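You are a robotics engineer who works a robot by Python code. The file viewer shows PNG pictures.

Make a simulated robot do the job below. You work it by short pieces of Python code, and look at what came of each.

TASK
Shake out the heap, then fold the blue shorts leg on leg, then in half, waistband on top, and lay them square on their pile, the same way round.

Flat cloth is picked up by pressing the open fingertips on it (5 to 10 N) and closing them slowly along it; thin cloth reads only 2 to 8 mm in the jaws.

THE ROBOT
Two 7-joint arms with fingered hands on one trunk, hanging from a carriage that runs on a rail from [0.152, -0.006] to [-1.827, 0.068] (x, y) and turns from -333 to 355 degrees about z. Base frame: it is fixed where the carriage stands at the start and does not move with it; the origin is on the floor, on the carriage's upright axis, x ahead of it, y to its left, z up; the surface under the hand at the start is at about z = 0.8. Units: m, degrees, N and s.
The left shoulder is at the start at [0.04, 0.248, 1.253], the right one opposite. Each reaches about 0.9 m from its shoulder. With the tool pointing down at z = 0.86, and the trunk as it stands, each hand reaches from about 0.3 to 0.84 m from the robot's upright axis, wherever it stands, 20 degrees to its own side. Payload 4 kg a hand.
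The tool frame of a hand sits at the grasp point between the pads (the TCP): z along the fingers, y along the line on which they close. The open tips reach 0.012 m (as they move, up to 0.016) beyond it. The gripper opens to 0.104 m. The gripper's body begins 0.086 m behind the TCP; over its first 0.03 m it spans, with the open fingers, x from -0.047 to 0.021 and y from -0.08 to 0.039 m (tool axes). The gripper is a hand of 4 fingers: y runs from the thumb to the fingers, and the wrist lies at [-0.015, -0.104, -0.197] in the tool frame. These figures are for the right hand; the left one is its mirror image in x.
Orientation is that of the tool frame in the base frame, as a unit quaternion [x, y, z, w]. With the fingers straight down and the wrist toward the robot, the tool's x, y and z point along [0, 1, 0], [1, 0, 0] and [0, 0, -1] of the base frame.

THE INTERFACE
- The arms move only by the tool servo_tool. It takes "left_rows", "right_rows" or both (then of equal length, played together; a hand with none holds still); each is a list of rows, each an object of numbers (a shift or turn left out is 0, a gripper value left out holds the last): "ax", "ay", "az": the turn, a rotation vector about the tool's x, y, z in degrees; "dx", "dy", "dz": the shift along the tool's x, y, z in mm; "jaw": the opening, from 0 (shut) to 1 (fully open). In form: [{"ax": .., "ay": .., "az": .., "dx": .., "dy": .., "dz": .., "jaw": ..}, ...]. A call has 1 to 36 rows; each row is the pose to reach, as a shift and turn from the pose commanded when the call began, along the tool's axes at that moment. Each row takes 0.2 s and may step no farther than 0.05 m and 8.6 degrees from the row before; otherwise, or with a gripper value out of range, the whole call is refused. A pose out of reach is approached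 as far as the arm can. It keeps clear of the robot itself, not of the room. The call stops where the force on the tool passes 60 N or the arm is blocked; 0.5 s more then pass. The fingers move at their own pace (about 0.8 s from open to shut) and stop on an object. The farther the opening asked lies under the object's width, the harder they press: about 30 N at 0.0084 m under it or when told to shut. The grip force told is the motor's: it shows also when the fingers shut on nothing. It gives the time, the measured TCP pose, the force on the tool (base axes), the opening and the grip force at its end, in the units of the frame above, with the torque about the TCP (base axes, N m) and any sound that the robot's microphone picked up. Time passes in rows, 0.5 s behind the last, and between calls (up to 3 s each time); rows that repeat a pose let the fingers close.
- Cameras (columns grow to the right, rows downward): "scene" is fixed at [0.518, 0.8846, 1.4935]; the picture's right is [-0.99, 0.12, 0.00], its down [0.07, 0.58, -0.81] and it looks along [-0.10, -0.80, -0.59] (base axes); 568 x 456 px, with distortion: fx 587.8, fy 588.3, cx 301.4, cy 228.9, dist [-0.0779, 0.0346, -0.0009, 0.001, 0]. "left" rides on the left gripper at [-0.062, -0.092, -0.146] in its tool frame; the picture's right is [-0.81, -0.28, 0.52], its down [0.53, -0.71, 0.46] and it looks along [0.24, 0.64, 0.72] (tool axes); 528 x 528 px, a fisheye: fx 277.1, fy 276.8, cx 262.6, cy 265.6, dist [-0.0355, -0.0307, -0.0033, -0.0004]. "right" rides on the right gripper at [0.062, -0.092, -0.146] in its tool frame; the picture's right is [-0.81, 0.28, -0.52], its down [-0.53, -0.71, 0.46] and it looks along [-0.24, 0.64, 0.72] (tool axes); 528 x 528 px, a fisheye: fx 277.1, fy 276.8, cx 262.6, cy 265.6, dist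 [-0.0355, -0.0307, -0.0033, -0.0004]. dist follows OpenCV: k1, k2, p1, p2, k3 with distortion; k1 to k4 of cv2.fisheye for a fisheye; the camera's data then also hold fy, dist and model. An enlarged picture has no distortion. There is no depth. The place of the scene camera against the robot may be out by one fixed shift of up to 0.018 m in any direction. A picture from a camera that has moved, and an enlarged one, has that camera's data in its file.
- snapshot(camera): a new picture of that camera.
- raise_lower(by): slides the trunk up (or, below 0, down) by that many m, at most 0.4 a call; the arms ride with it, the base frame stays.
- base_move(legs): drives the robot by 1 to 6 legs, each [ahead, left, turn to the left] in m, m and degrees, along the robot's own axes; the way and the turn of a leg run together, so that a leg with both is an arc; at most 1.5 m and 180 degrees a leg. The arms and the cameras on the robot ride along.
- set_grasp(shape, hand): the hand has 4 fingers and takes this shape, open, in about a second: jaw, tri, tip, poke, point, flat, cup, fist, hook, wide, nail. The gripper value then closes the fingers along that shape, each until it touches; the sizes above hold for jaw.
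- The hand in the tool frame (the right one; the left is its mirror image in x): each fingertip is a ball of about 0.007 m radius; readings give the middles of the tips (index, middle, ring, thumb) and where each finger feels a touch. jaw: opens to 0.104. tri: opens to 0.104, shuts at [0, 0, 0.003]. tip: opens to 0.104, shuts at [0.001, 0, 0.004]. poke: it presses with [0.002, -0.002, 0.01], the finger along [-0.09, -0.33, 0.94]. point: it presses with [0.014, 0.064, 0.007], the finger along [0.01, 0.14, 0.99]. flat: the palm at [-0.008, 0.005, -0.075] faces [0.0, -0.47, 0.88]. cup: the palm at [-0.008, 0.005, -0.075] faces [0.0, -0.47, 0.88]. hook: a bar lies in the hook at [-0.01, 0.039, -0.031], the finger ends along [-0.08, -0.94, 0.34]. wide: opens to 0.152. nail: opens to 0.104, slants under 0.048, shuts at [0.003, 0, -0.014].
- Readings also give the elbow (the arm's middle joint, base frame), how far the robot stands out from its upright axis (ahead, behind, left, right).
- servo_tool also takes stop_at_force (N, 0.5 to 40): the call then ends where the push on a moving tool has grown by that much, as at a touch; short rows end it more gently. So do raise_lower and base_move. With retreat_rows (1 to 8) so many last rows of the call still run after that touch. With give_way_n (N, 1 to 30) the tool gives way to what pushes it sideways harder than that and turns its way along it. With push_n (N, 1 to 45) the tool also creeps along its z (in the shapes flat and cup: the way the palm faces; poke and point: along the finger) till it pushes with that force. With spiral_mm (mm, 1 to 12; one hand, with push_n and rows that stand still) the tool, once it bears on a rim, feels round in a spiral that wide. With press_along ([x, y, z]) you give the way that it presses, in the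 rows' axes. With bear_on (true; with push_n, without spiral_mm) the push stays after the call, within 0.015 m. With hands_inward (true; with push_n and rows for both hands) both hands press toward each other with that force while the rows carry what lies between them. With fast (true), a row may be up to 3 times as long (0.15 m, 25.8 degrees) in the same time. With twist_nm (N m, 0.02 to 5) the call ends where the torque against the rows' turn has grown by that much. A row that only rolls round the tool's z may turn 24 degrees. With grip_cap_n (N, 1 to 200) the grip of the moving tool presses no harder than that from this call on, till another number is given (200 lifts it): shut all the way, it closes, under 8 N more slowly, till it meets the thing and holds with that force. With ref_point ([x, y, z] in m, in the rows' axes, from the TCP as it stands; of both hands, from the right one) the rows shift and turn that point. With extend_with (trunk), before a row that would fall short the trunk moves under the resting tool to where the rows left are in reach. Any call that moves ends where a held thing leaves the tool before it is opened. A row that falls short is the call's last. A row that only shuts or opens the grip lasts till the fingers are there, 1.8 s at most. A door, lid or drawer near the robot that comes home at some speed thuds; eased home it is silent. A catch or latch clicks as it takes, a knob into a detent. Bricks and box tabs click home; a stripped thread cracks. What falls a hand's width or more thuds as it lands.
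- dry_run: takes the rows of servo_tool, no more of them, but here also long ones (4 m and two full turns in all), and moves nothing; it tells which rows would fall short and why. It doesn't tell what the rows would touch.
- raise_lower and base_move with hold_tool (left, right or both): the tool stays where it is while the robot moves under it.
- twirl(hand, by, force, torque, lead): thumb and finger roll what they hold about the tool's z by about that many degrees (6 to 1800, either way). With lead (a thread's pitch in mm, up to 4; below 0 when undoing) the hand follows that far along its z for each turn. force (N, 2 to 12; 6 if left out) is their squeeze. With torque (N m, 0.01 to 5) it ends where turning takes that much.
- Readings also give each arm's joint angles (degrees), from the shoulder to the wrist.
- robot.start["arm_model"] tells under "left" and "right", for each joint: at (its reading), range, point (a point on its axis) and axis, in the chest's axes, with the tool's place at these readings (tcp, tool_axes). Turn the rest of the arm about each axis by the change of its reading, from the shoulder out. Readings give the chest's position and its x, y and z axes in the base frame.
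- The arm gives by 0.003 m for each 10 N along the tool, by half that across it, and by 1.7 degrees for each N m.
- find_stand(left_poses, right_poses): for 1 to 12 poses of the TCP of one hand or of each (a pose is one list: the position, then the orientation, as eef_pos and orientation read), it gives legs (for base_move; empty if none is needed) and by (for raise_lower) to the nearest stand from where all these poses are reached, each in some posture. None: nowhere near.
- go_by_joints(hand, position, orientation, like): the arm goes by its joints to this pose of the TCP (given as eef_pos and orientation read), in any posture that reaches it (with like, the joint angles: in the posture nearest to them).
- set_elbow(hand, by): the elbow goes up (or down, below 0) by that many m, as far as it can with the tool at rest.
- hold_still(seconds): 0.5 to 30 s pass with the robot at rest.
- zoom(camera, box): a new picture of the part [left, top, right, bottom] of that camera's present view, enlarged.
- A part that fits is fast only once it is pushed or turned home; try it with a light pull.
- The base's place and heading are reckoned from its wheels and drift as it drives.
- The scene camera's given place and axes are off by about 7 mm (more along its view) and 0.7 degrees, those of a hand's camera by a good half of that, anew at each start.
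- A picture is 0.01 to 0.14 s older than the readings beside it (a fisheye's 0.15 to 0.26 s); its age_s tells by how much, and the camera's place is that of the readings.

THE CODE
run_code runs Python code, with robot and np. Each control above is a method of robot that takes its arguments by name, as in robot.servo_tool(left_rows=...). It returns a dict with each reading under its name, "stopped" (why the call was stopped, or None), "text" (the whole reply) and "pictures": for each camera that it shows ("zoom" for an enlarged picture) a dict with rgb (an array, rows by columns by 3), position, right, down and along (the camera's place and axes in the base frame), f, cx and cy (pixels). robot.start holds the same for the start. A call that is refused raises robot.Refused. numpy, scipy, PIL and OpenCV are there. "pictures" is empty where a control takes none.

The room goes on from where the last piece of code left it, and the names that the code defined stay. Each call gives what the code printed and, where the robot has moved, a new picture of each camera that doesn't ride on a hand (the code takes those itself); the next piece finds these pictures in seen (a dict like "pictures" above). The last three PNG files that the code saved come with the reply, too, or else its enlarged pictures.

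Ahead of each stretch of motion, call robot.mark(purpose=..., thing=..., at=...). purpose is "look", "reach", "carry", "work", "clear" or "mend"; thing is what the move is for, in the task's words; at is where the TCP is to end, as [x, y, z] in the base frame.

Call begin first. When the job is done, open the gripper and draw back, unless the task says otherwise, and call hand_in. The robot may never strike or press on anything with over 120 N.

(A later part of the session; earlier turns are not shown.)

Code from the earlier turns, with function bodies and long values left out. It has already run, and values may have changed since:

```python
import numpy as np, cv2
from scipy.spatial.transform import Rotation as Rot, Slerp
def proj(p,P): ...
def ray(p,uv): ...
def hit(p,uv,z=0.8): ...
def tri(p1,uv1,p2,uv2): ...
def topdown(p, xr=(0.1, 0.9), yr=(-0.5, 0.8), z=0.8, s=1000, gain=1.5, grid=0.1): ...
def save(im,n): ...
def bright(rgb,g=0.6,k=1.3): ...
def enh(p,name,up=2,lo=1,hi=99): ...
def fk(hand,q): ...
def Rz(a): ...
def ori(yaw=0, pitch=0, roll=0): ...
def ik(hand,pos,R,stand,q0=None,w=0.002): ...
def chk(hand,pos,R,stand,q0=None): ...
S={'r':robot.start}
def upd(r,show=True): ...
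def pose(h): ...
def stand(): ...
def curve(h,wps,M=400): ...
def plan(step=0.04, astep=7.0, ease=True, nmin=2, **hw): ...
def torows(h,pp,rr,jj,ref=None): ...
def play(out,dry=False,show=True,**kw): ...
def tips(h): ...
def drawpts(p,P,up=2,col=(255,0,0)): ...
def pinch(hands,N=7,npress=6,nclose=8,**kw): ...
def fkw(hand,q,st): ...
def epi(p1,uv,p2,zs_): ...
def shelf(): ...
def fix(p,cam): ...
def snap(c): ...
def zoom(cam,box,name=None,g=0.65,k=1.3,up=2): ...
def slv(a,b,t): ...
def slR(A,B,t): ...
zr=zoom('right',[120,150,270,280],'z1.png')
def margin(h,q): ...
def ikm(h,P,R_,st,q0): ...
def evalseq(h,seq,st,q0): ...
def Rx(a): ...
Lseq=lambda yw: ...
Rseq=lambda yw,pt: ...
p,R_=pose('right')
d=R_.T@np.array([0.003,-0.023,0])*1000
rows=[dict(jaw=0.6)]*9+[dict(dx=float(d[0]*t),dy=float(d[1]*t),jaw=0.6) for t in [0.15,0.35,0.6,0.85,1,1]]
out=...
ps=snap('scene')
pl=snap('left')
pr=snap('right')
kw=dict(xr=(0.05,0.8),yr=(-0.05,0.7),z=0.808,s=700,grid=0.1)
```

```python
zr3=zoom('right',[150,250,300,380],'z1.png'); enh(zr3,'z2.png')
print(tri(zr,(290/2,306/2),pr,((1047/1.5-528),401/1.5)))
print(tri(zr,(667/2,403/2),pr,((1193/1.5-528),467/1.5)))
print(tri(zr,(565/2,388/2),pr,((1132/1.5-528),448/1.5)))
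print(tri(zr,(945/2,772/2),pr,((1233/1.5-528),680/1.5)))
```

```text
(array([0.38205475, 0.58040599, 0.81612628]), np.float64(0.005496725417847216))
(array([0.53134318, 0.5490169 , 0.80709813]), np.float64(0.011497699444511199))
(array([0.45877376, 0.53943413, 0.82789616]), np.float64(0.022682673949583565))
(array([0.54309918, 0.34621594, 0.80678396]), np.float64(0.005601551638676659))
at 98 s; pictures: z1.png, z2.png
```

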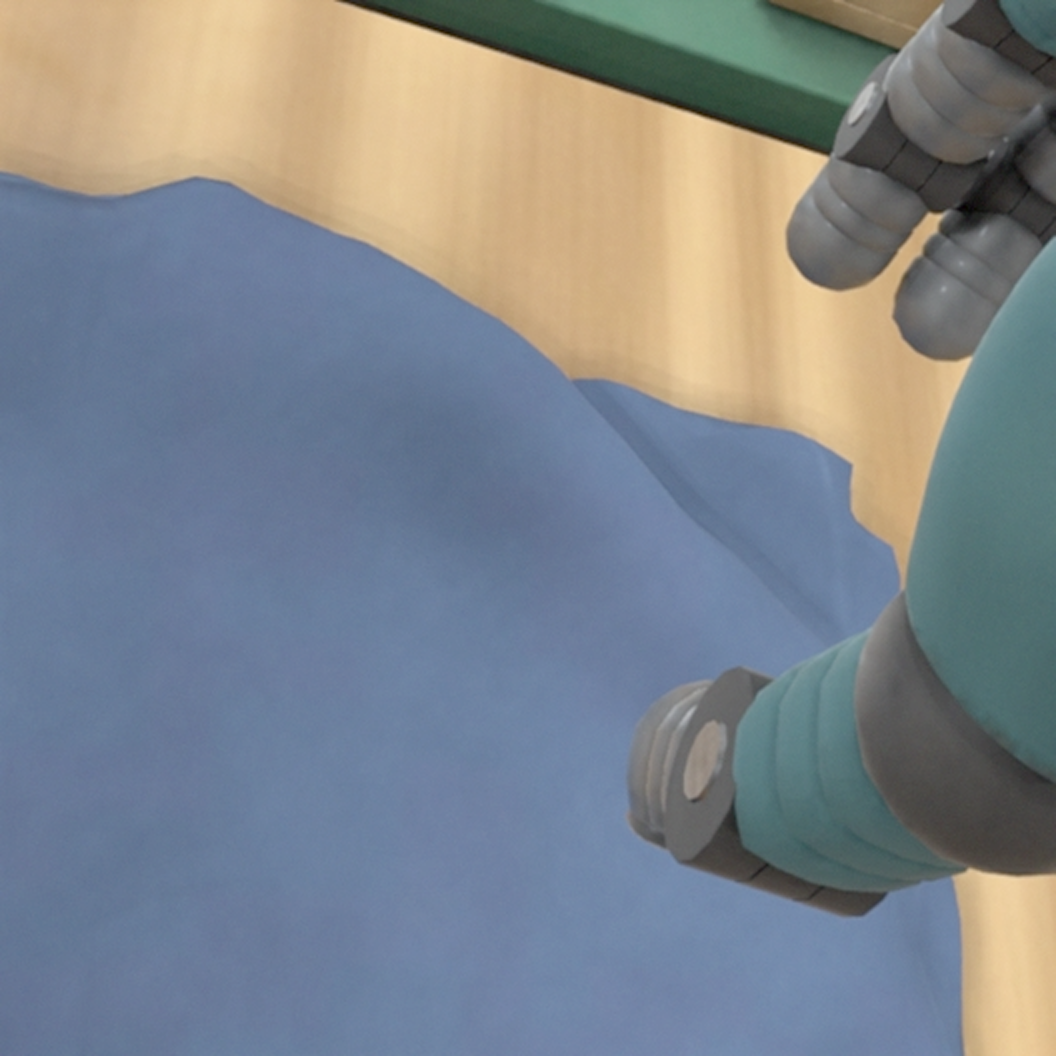

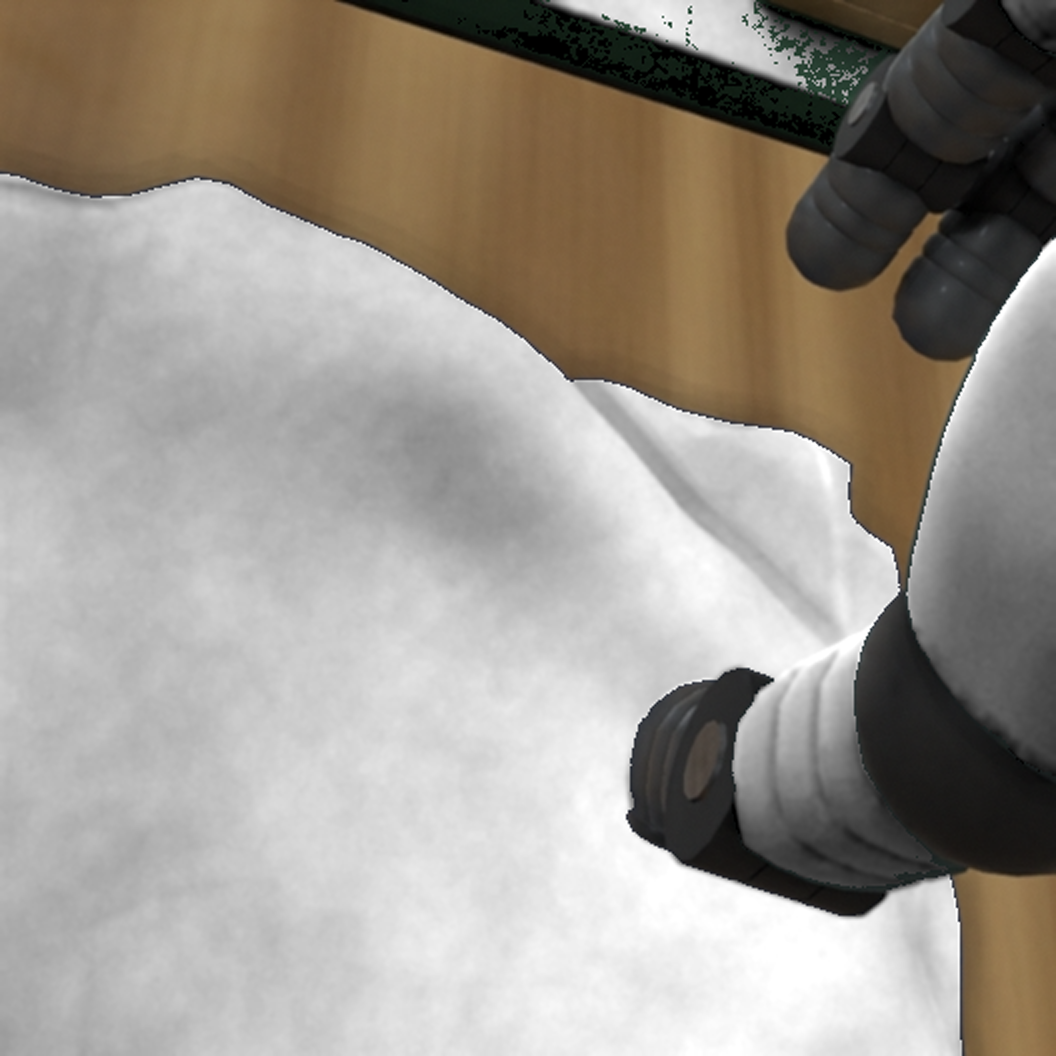

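```python
save(topdown(zr3,xr=(0.38,0.6),yr=(0.44,0.64),z=0.806,s=4500,gain=1.8,grid=0.02),'z1.png')
print(hit(zr3,[(572/2,378/2),(700/2,520/2),(835/2,640/2),(850/2,465/2),(897/2,560/2),(700/2,413/2)],0.806))
st=stand()
for P,R_ in [([0.505,0.535,0.812],ori(60,5)),([0.51,0.60,0.812],ori(60,5)),([0.51,0.60,0.812],ori(70,8))]:
    chk('right',P,R_,st,S['r']['right_joint angles'])
```

```text
[[0.46188067 0.56111443 0.806     ]
 [0.49053168 0.53311612 0.806     ]
 [0.5214759  0.51020652 0.806     ]
 [0.53149904 0.55179957 0.806     ]
 [0.5410538  0.53023578 0.806     ]
 [0.49267815 0.55824231 0.806     ]]
right [0.5  0.54 0.81] err 0.000 0.0 [ 41  31 -51  65  22 -46  45] elbow [0.44 0.08 1.08]
right [0.51 0.6  0.81] err 0.000 0.0 [ 54  19 -59  40  29 -38  39] elbow [0.4  0.16 1.11]
right [0.51 0.6  0.81] err 0.000 0.0 [ 52  22 -56  42  37 -31  24] elbow [0.41 0.14 1.1 ]
at 98 s; pictures: z1.png
```

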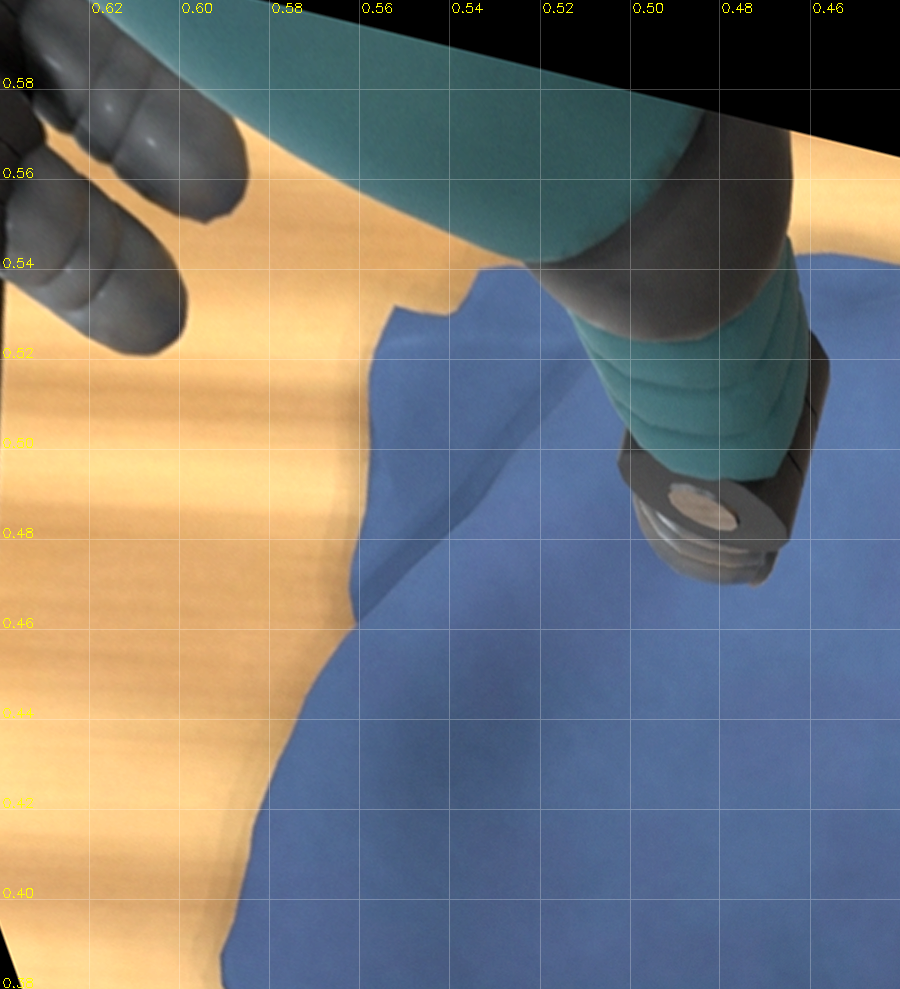

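```python
Rg=ori(60,3)
robot.mark(purpose='reach',thing='tucked hem corner of the blue shorts',at=[0.505,0.537,0.82])
out=plan(step=0.03,right=[([0.495,0.538,0.87],Rg,0.1),([0.505,0.538,0.822],Rg,0.04)])
play(out,dry=True)
r=play(out)
print(r['right_fingertips'],np.round(tips('right'),3))
robot.mark(purpose='work',thing='draw out the tucked hem corner of the blue shorts',at=[0.515,0.59,0.813])
p,R_=pose('right')
d=R_.T@np.array([0.012,0.052,0])*1000
rows=[dict(jaw=0.04)]*7+[dict(dx=float(d[0]*t),dy=float(d[1]*t),dz=float(d[2]*t),jaw=0.04) for t in [0.08,0.2,0.35,0.5,0.65,0.8,0.92,1,1]]
r=upd(robot.servo_tool(right_rows=rows,push_n=5))
pr=snap('right'); pl=snap('left')
save(cv2.resize(np.hstack([bright(pl['rgb']),bright(pr['rgb'])]),None,fx=1.5,fy=1.5),'z1.png')
zr3=zoom('right',[130,230,330,430],'z2.png')
save(topdown(pr,xr=(0.25,0.62),yr=(0.3,0.66),z=0.806,s=2500,gain=1.8,grid=0.05),'z3.png')
```

```text
N 8 every row is in reach
right fingertips at the last pose, as now bent (base frame): [[0.516, 0.568, 0.819], [0.531, 0.56, 0.819], [0.546, 0.552, 0.823], [0.488, 0.508, 0.817]]
t 100.2 stopped: None base [-0.0189, 0.0009, 67.9] chest z 1.2834
  left [0.1022, 0.4994, 1.0097] F [-0.2, -0.1, 0.0] w 0.0469 g 0.1 q [42, 31, -38, 96, 85, -82, -50] elb [-0.29, 0.38, 1.09]
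  right [0.5049, 0.5375, 0.8224] F [0.2, 1.1, 1.1] w 0.0069 g 0.0 q [41, 29, -47, 65, 23, -50, 40] elb [0.44, 0.08, 1.07]
[[0.0061, 0.0091, 0.003], [-0.011, 0.01, 0.004], [-0.0279, 0.0099, 0.0004], [-0.0004, -0.0078, 0.0016]] [[0.504 0.549 0.82 ]
 [0.52  0.541 0.819]
 [0.534 0.532 0.822]
 [0.501 0.531 0.82 ]]
t 103.6 stopped: None base [-0.0189, 0.0009, 67.9] chest z 1.2834
  left [0.1022, 0.4994, 1.0096] F [-0.1, -0.1, -0.2] w 0.0469 g 0.1 q [42, 31, -38, 96, 85, -82, -50] elb [-0.29, 0.38, 1.09]
  right [0.518, 0.5887, 0.8141] F [-1.3, -1.6, 4.1] w 0.0032 g 0.1 q [50, 18, -47, 41, 26, -42, 32] elb [0.4, 0.15, 1.1]
at 104 s; pictures: scene, z1.png, z2.png, z3.png
```

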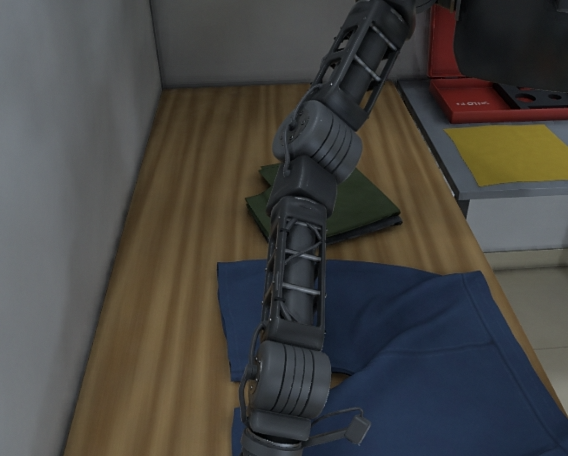

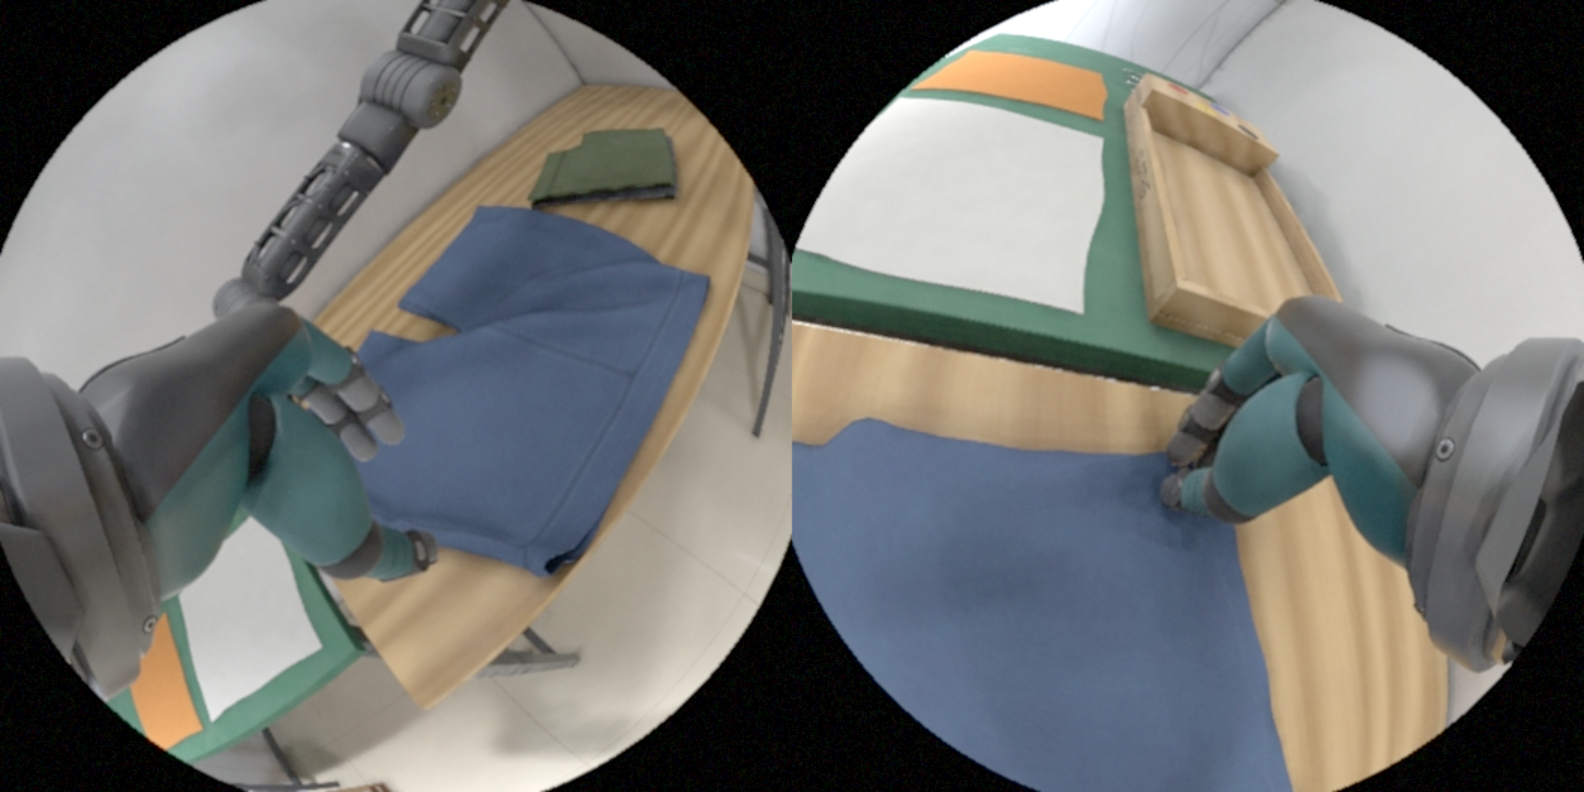

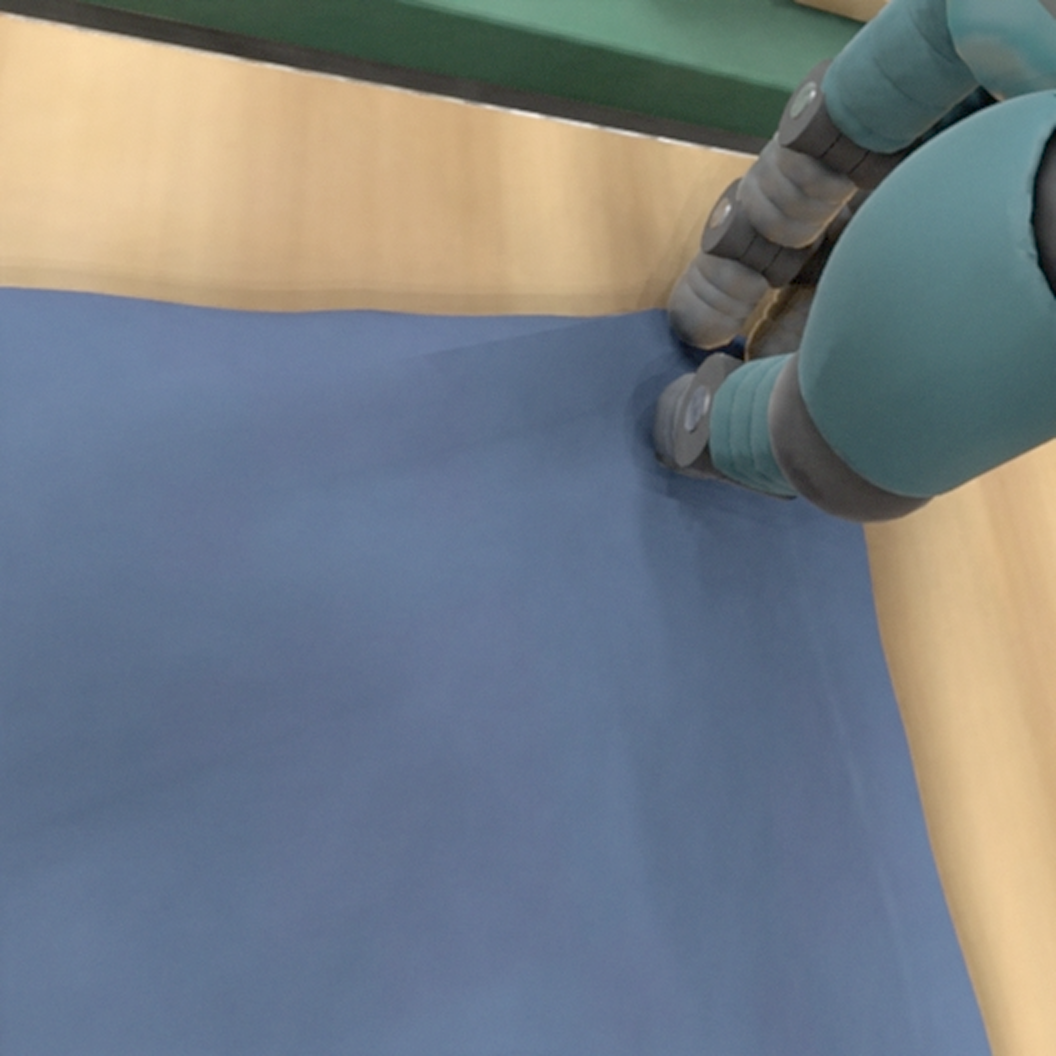

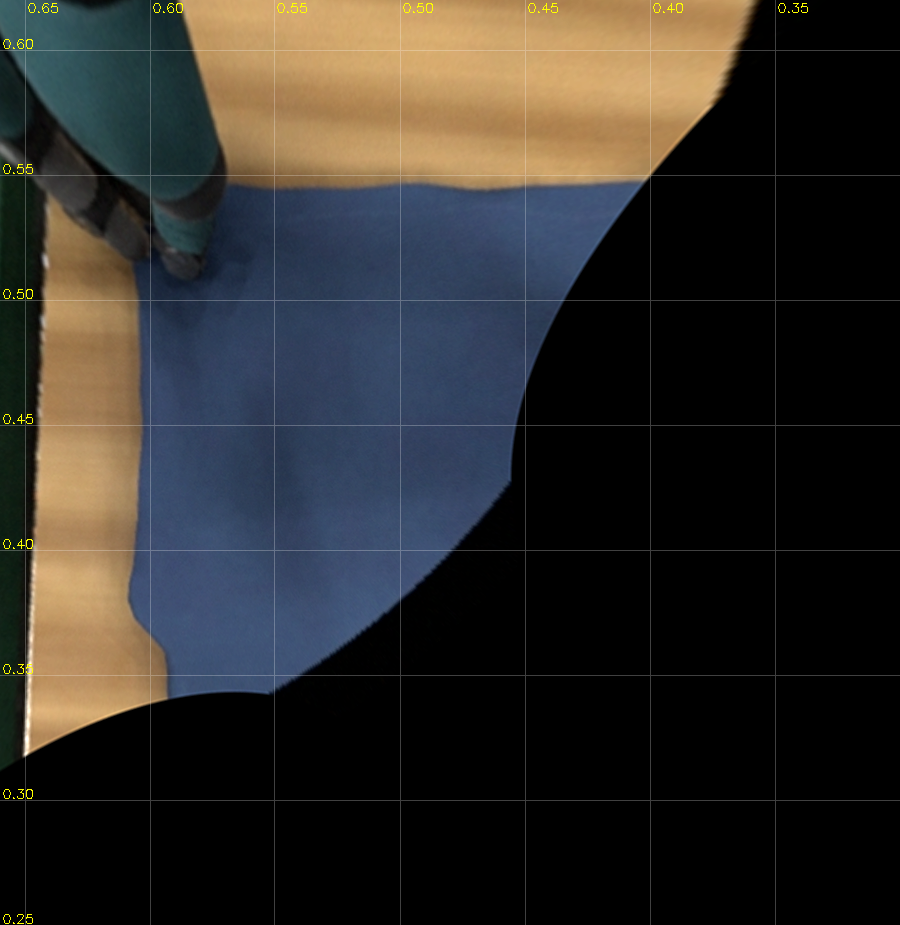

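```python
RgR=ori(75,2); RgL=ori(-65,0)
robot.mark(purpose='reach',thing='left waist corner and left hem corner of the blue shorts',at=[0.113,0.492,0.86])
out=plan(step=0.03,right=[([0.516,0.589,0.845],ori(64,3),0.15),([0.507,0.587,0.85],RgR,0.46)],left=[([0.108,0.495,0.94],ori(-45,4),0.46),([0.113,0.492,0.865],RgL,0.46)])
play(out,dry=True)
r=play(out)
pr=snap('right'); pl=snap('left'); ps=snap('scene')
def over(p,h,z=0.807):
    T=tips(h); Tg=T.copy(); Tg[:,2]=z; return drawpts(p,np.vstack([T,Tg]),up=2)
save(np.hstack([over(pl,'left'),over(pr,'right')]),'z1.png')
kw=dict(xr=(0.05,0.65),yr=(0.0,0.7),z=0.808,s=750,grid=0.1)
save(np.hstack([topdown(ps,gain=2,**kw),topdown(pl,gain=1.6,**kw),topdown(pr,gain=1.6,**kw)]),'z2.png')
```

```text
N 8 every row is in reach
left fingertips at the last pose, as now bent (base frame): [[0.119, 0.463, 0.861], [0.135, 0.47, 0.861], [0.15, 0.475, 0.865], [0.099, 0.521, 0.862]]
right fingertips at the last pose, as now bent (base frame): [[0.504, 0.598, 0.844], [0.52, 0.593, 0.844], [0.536, 0.589, 0.847], [0.504, 0.577, 0.844]]
t 105.7 stopped: None base [-0.0189, 0.0009, 67.9] chest z 1.2834
  left [0.1133, 0.4913, 0.8662] F [0.4, 0.4, 0.6] w 0.047 g 0.1 q [48, 17, -53, 66, 82, -94, -96] elb [-0.2, 0.39, 1.08]
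  right [0.5067, 0.5865, 0.8477] F [-0.1, -0.5, 0.7] w 0.0467 g 0.0 q [50, 23, -46, 49, 40, -44, 10] elb [0.42, 0.13, 1.1]
at 106 s; pictures: scene, z2.png
```

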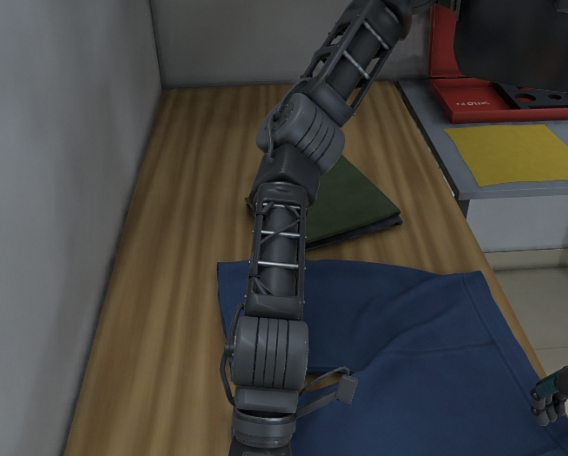

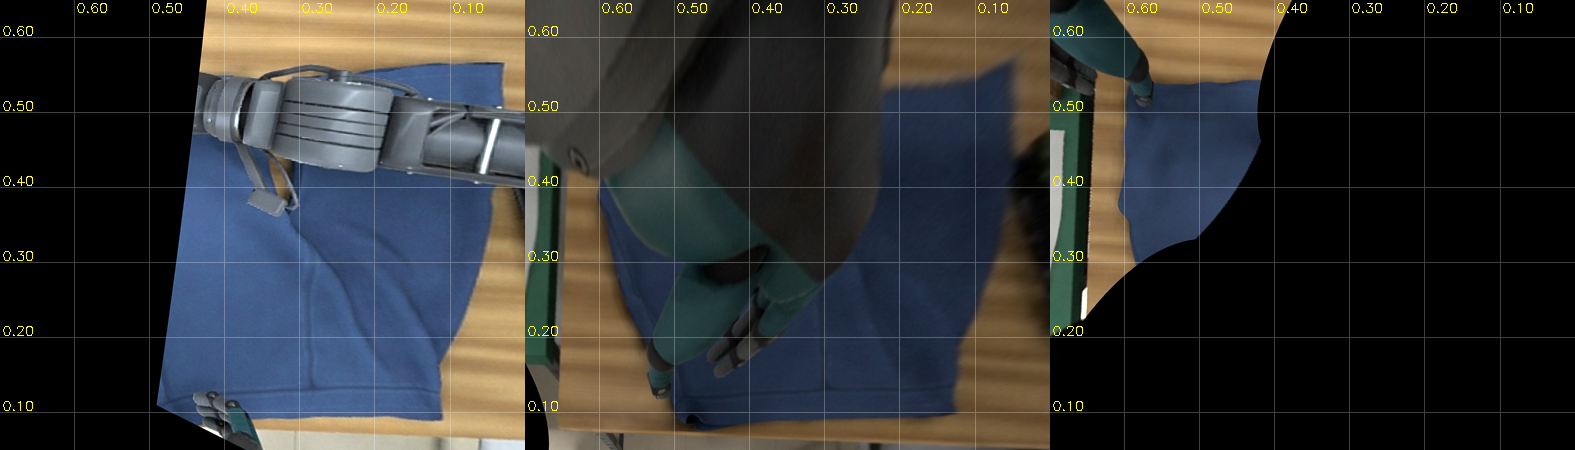

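```python
zl=zoom('left',[200,250,380,430]); save(over(zl,'left'),'z1.png')
zr=zoom('right',[160,240,340,420]); save(over(zr,'right'),'z2.png')
```

```text
at 106 s; pictures: z1.png, z2.png
```

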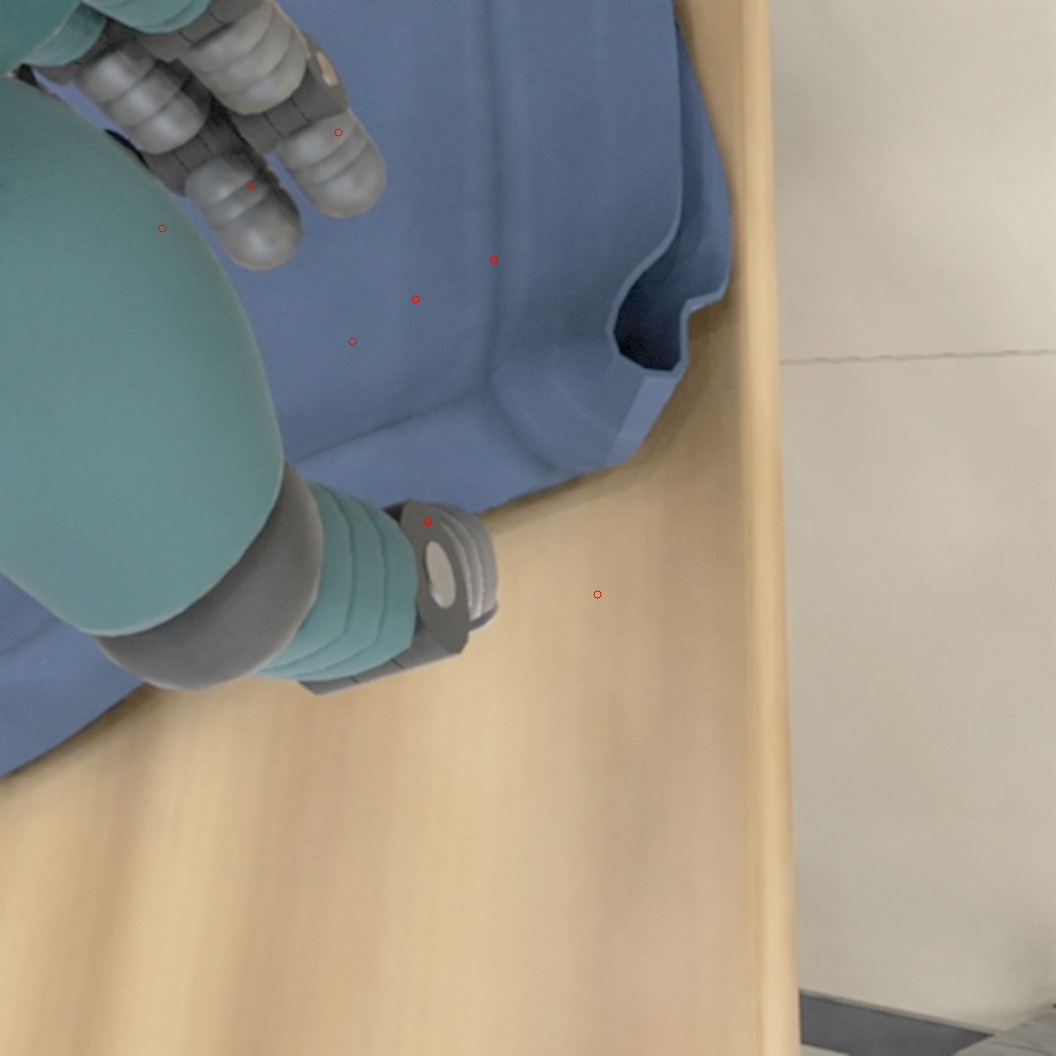

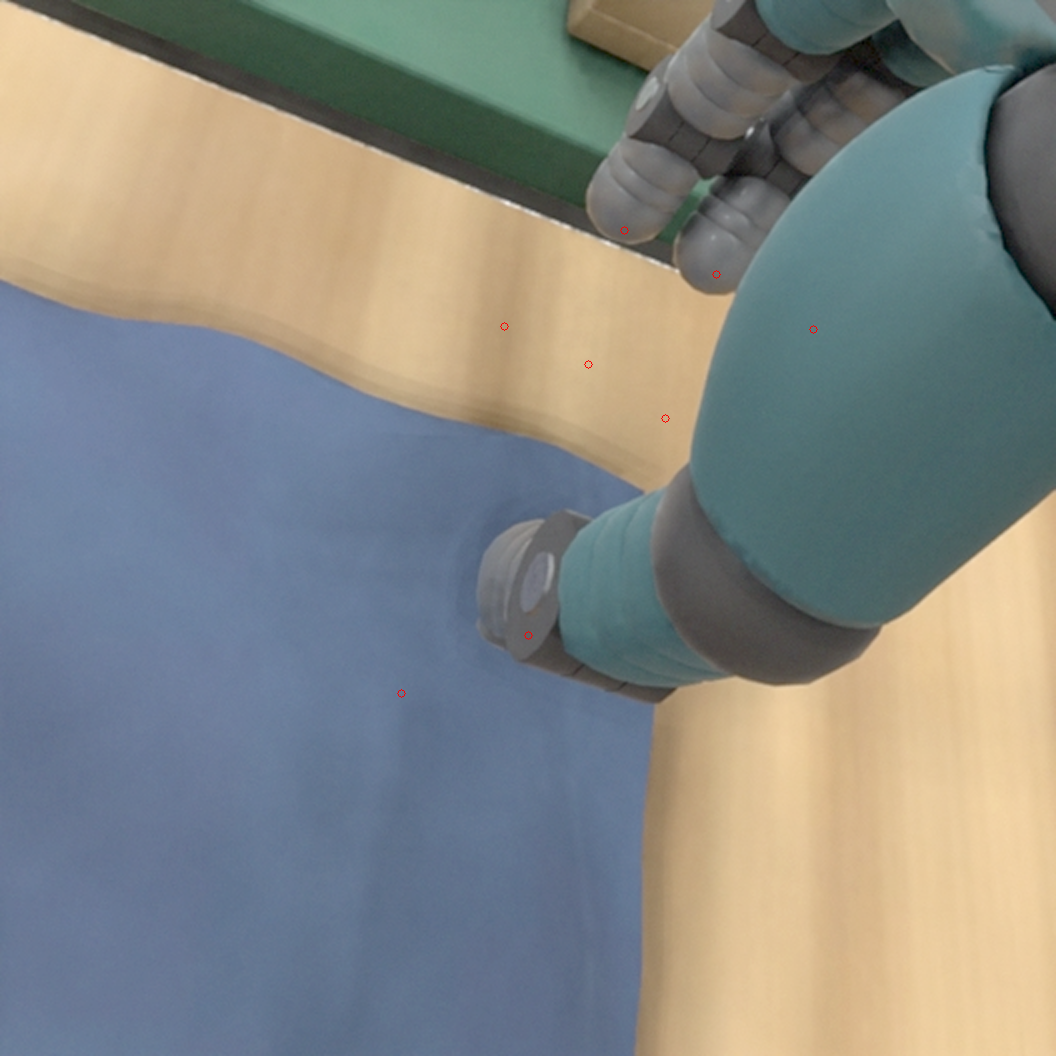

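```python
robot.mark(purpose='reach',thing='left waist corner and left hem corner of the blue shorts',at=[0.112,0.484,0.813])
out=plan(step=0.025,right=[([0.505,0.58,0.82],RgR,0.46)],left=[([0.112,0.484,0.82],RgL,0.46)])
r=play(out)
r=pinch(['left','right'],npress=4,nclose=8)
print(r['left_fingertips'],r['right_fingertips'])
zl=zoom('left',[180,230,380,430],'z1.png')
zr=zoom('right',[150,230,350,430],'z2.png')
```

```text
t 106.9 stopped: None base [-0.0189, 0.0009, 67.9] chest z 1.2834
  left [0.1106, 0.4842, 0.8187] F [0.5, 0.6, 0.3] w 0.047 g 0.0 q [45, 15, -54, 61, 80, -91, -100] elb [-0.2, 0.37, 1.07]
  right [0.5051, 0.5807, 0.8188] F [-0.3, 0.2, -0.4] w 0.0468 g 0.1 q [49, 22, -46, 46, 41, -41, 8] elb [0.41, 0.14, 1.1]
t 112.2 stopped: None base [-0.0189, 0.0009, 67.9] chest z 1.2839
  left [0.1134, 0.4857, 0.814] F [-0.2, -0.7, 6.7] w 0.0077 g 30.0 q [45, 15, -54, 60, 80, -90, -101] elb [-0.2, 0.37, 1.07]
  right [0.506, 0.5837, 0.8106] F [0.7, -1.0, 7.1] w 0.0082 g 30.2 q [49, 20, -46, 43, 41, -39, 7] elb [0.41, 0.14, 1.1]
  > right_touch: [[0.0074, 0.0121, 0.0121], -, -, -]
[[-0.0048, 0.0111, 0.0042], [0.0127, 0.0093, 0.0012], [0.0267, 0.007, -0.0001], [0.0003, -0.0022, -0.0002]] [[0.0111, 0.0109, 0.0029], [-0.0107, 0.0122, 0.0022], [-0.028, 0.008, 0.0], [0.0037, -0.0024, -0.001]]
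at 112 s; pictures: scene, z1.png, z2.png
```

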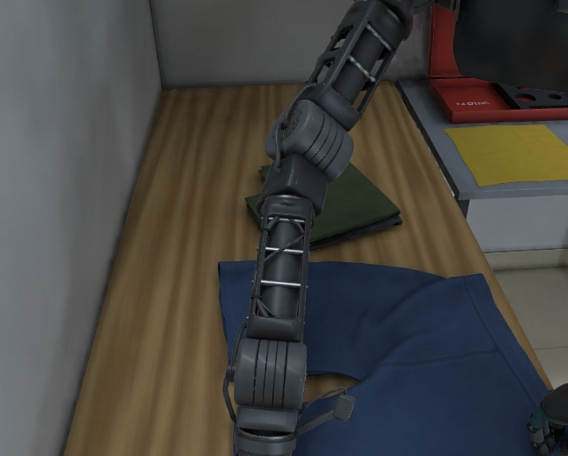

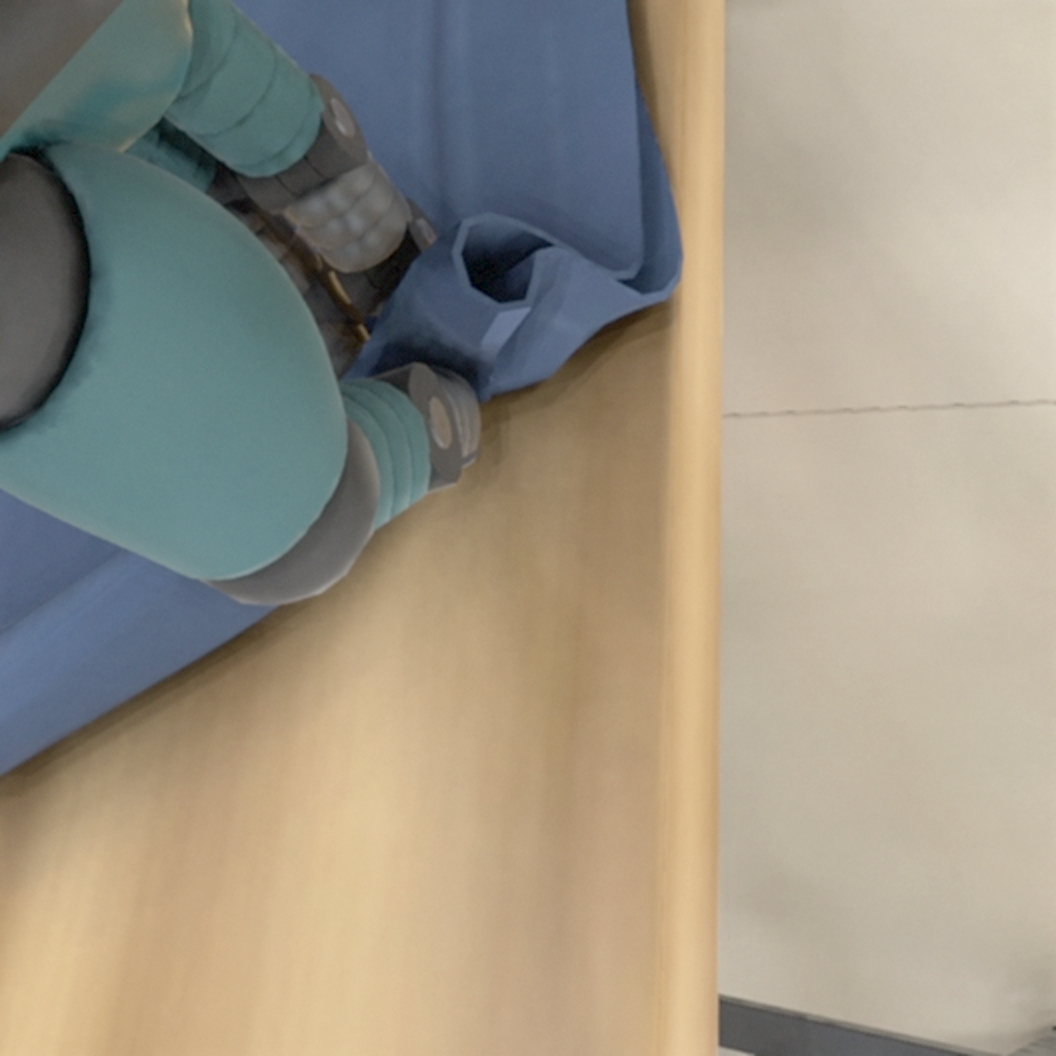

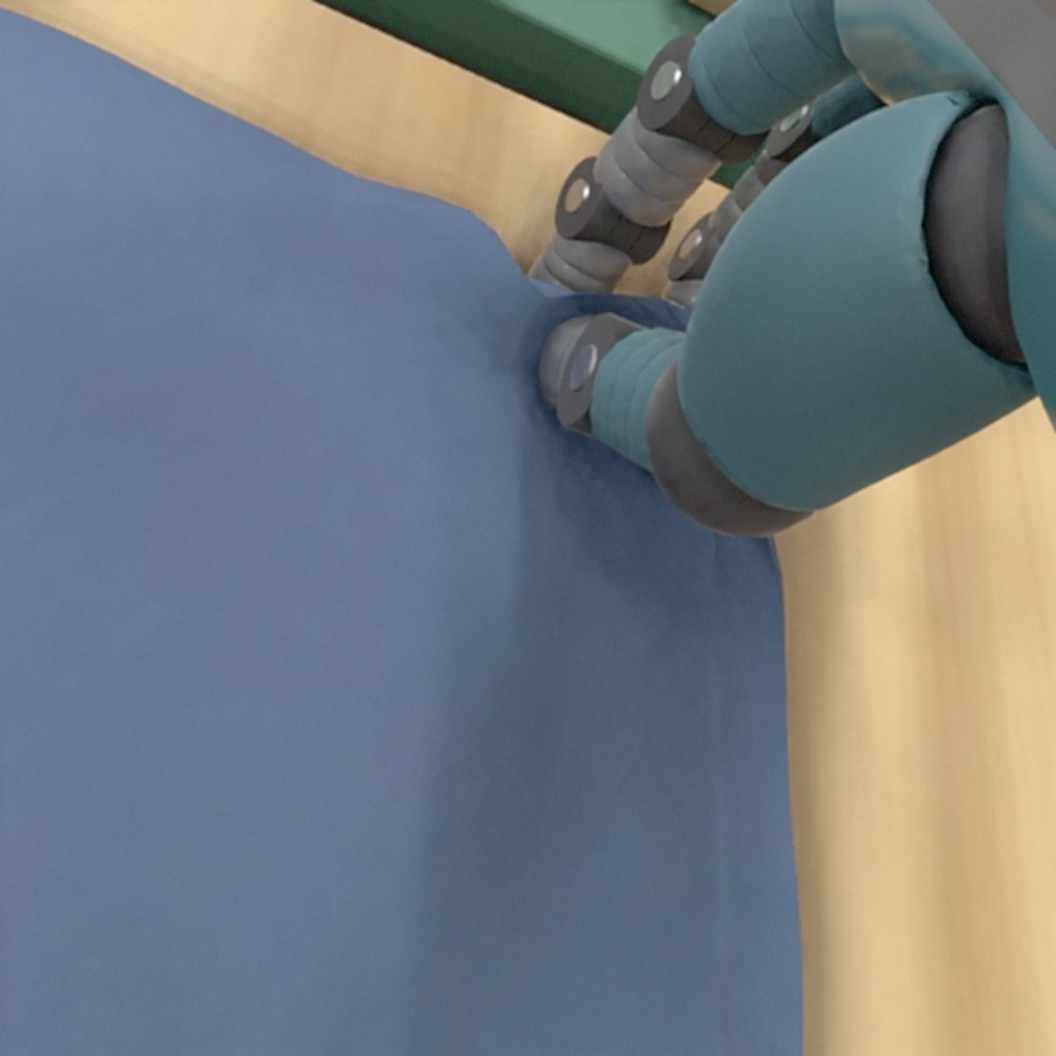

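```python
ps=snap('scene')
print('right waist corner',hit(ps,[(484,274)],0.809),'hem',hit(ps,[(219,262)],0.807),'crotch',hit(ps,[(362,381)],0.81))
pL,RL=pose('left'); pR,RR=pose('right')
def arc(p0,p1,hgt,th):
    t=np.radians(th); c=(p0+p1)/2; return c+(p0-c)*np.cos(t)+np.array([0,0,hgt])*np.sin(t)
EL=np.array([0.115,0.155,0.83]); ER=np.array([0.53,0.105,0.83])
RL1=Rx(25)@ori(-62); RR1=Rx(25)@ori(68)
def foldw(ths):
    return dict(left=[(arc(pL,EL,0.15,t),slR(RL,RL1,t/180),0) for t in ths],right=[(arc(pR,ER,0.225,t),slR(RR,RR1,t/180),0) for t in ths])
play(plan(step=0.035,**foldw(np.arange(20,181,20))),dry=True)
robot.mark(purpose='work',thing='fold the blue shorts leg on leg',at=ER.tolist())
r=play(plan(step=0.035,**foldw([20,40,60,80,100,115])))
pr=snap('right'); pl=snap('left'); ps=snap('scene')
save(cv2.resize(np.hstack([bright(pl['rgb']),bright(pr['rgb'])]),None,fx=1.5,fy=1.5),'z1.png')
zs=zoom('scene',[180,130,568,440],'z2.png')
```

```text
right waist corner [[0.08674162 0.12237291 0.809     ]] hem [[0.56203119 0.02793539 0.807     ]] crotch [[0.3551607  0.33474964 0.81      ]]
N 23 every row is in reach
left fingertips at the last pose, as now bent (base frame): [[0.11, 0.143, 0.815], [0.126, 0.153, 0.822], [0.14, 0.16, 0.827], [0.11, 0.154, 0.824]]
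right fingertips at the last pose, as now bent (base frame): [[0.524, 0.118, 0.832], [0.544, 0.111, 0.829], [0.558, 0.099, 0.828], [0.524, 0.103, 0.83]]
t 116.1 stopped: None base [-0.0189, 0.0009, 67.9] chest z 1.2851
  left [0.1128, 0.2494, 0.9558] F [1.5, -1.1, -1.2] w 0.0015 g 29.6 q [37, 22, -65, 126, 60, -95, -48] elb [-0.25, 0.35, 1.04]
  right [0.5224, 0.2419, 1.0257] F [-1.9, 0.3, -0.9] w 0.0045 g 29.9 q [31, 112, -60, 133, 19, -17, 85] elb [0.5, -0.21, 1.38]
at 117 s; pictures: scene, z1.png, z2.png
```

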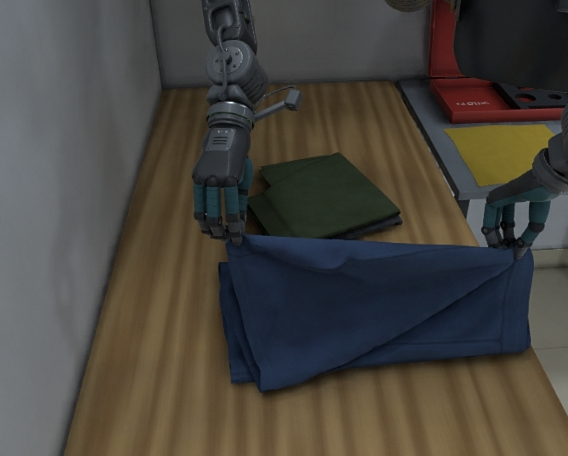

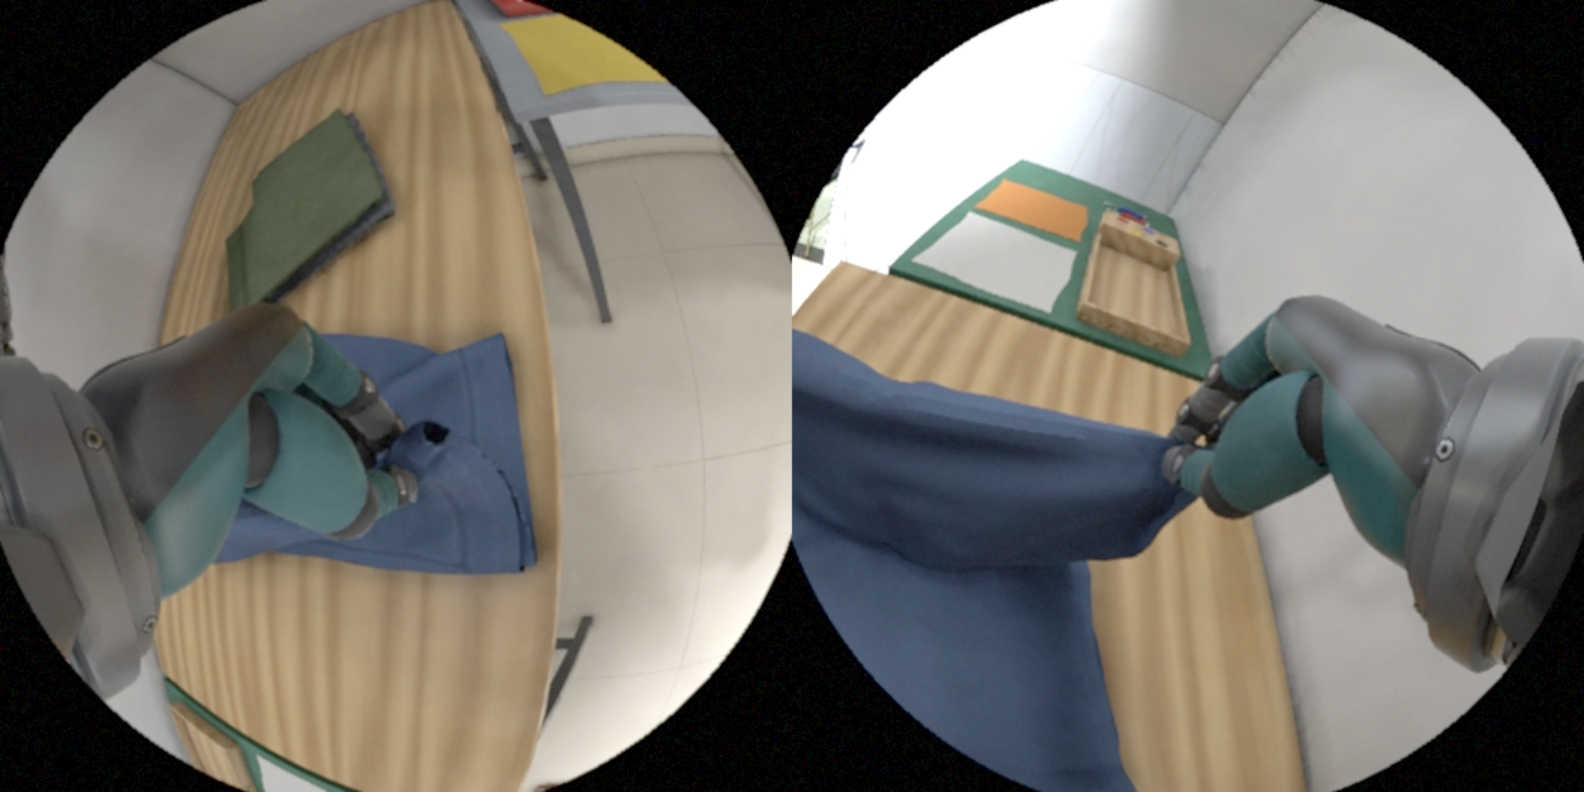

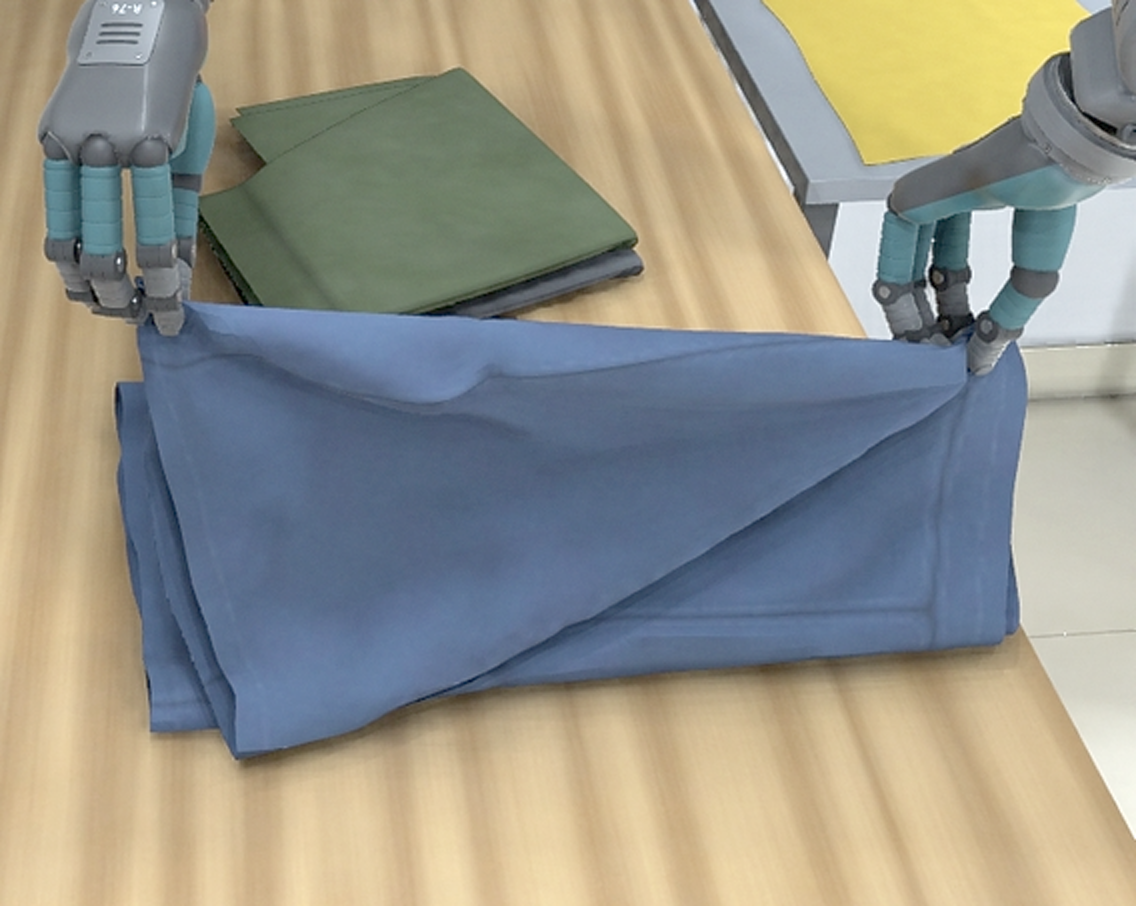

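```python
zs1=zoom('scene',[205,215,345,325],None); enh(zs1,'z1.png')
zs2=zoom('scene',[205,290,345,400],'z2.png')
zr=zoom('right',[0,200,300,500],'z3.png')
```

```text
at 117 s; pictures: z1.png, z2.png, z3.png
```

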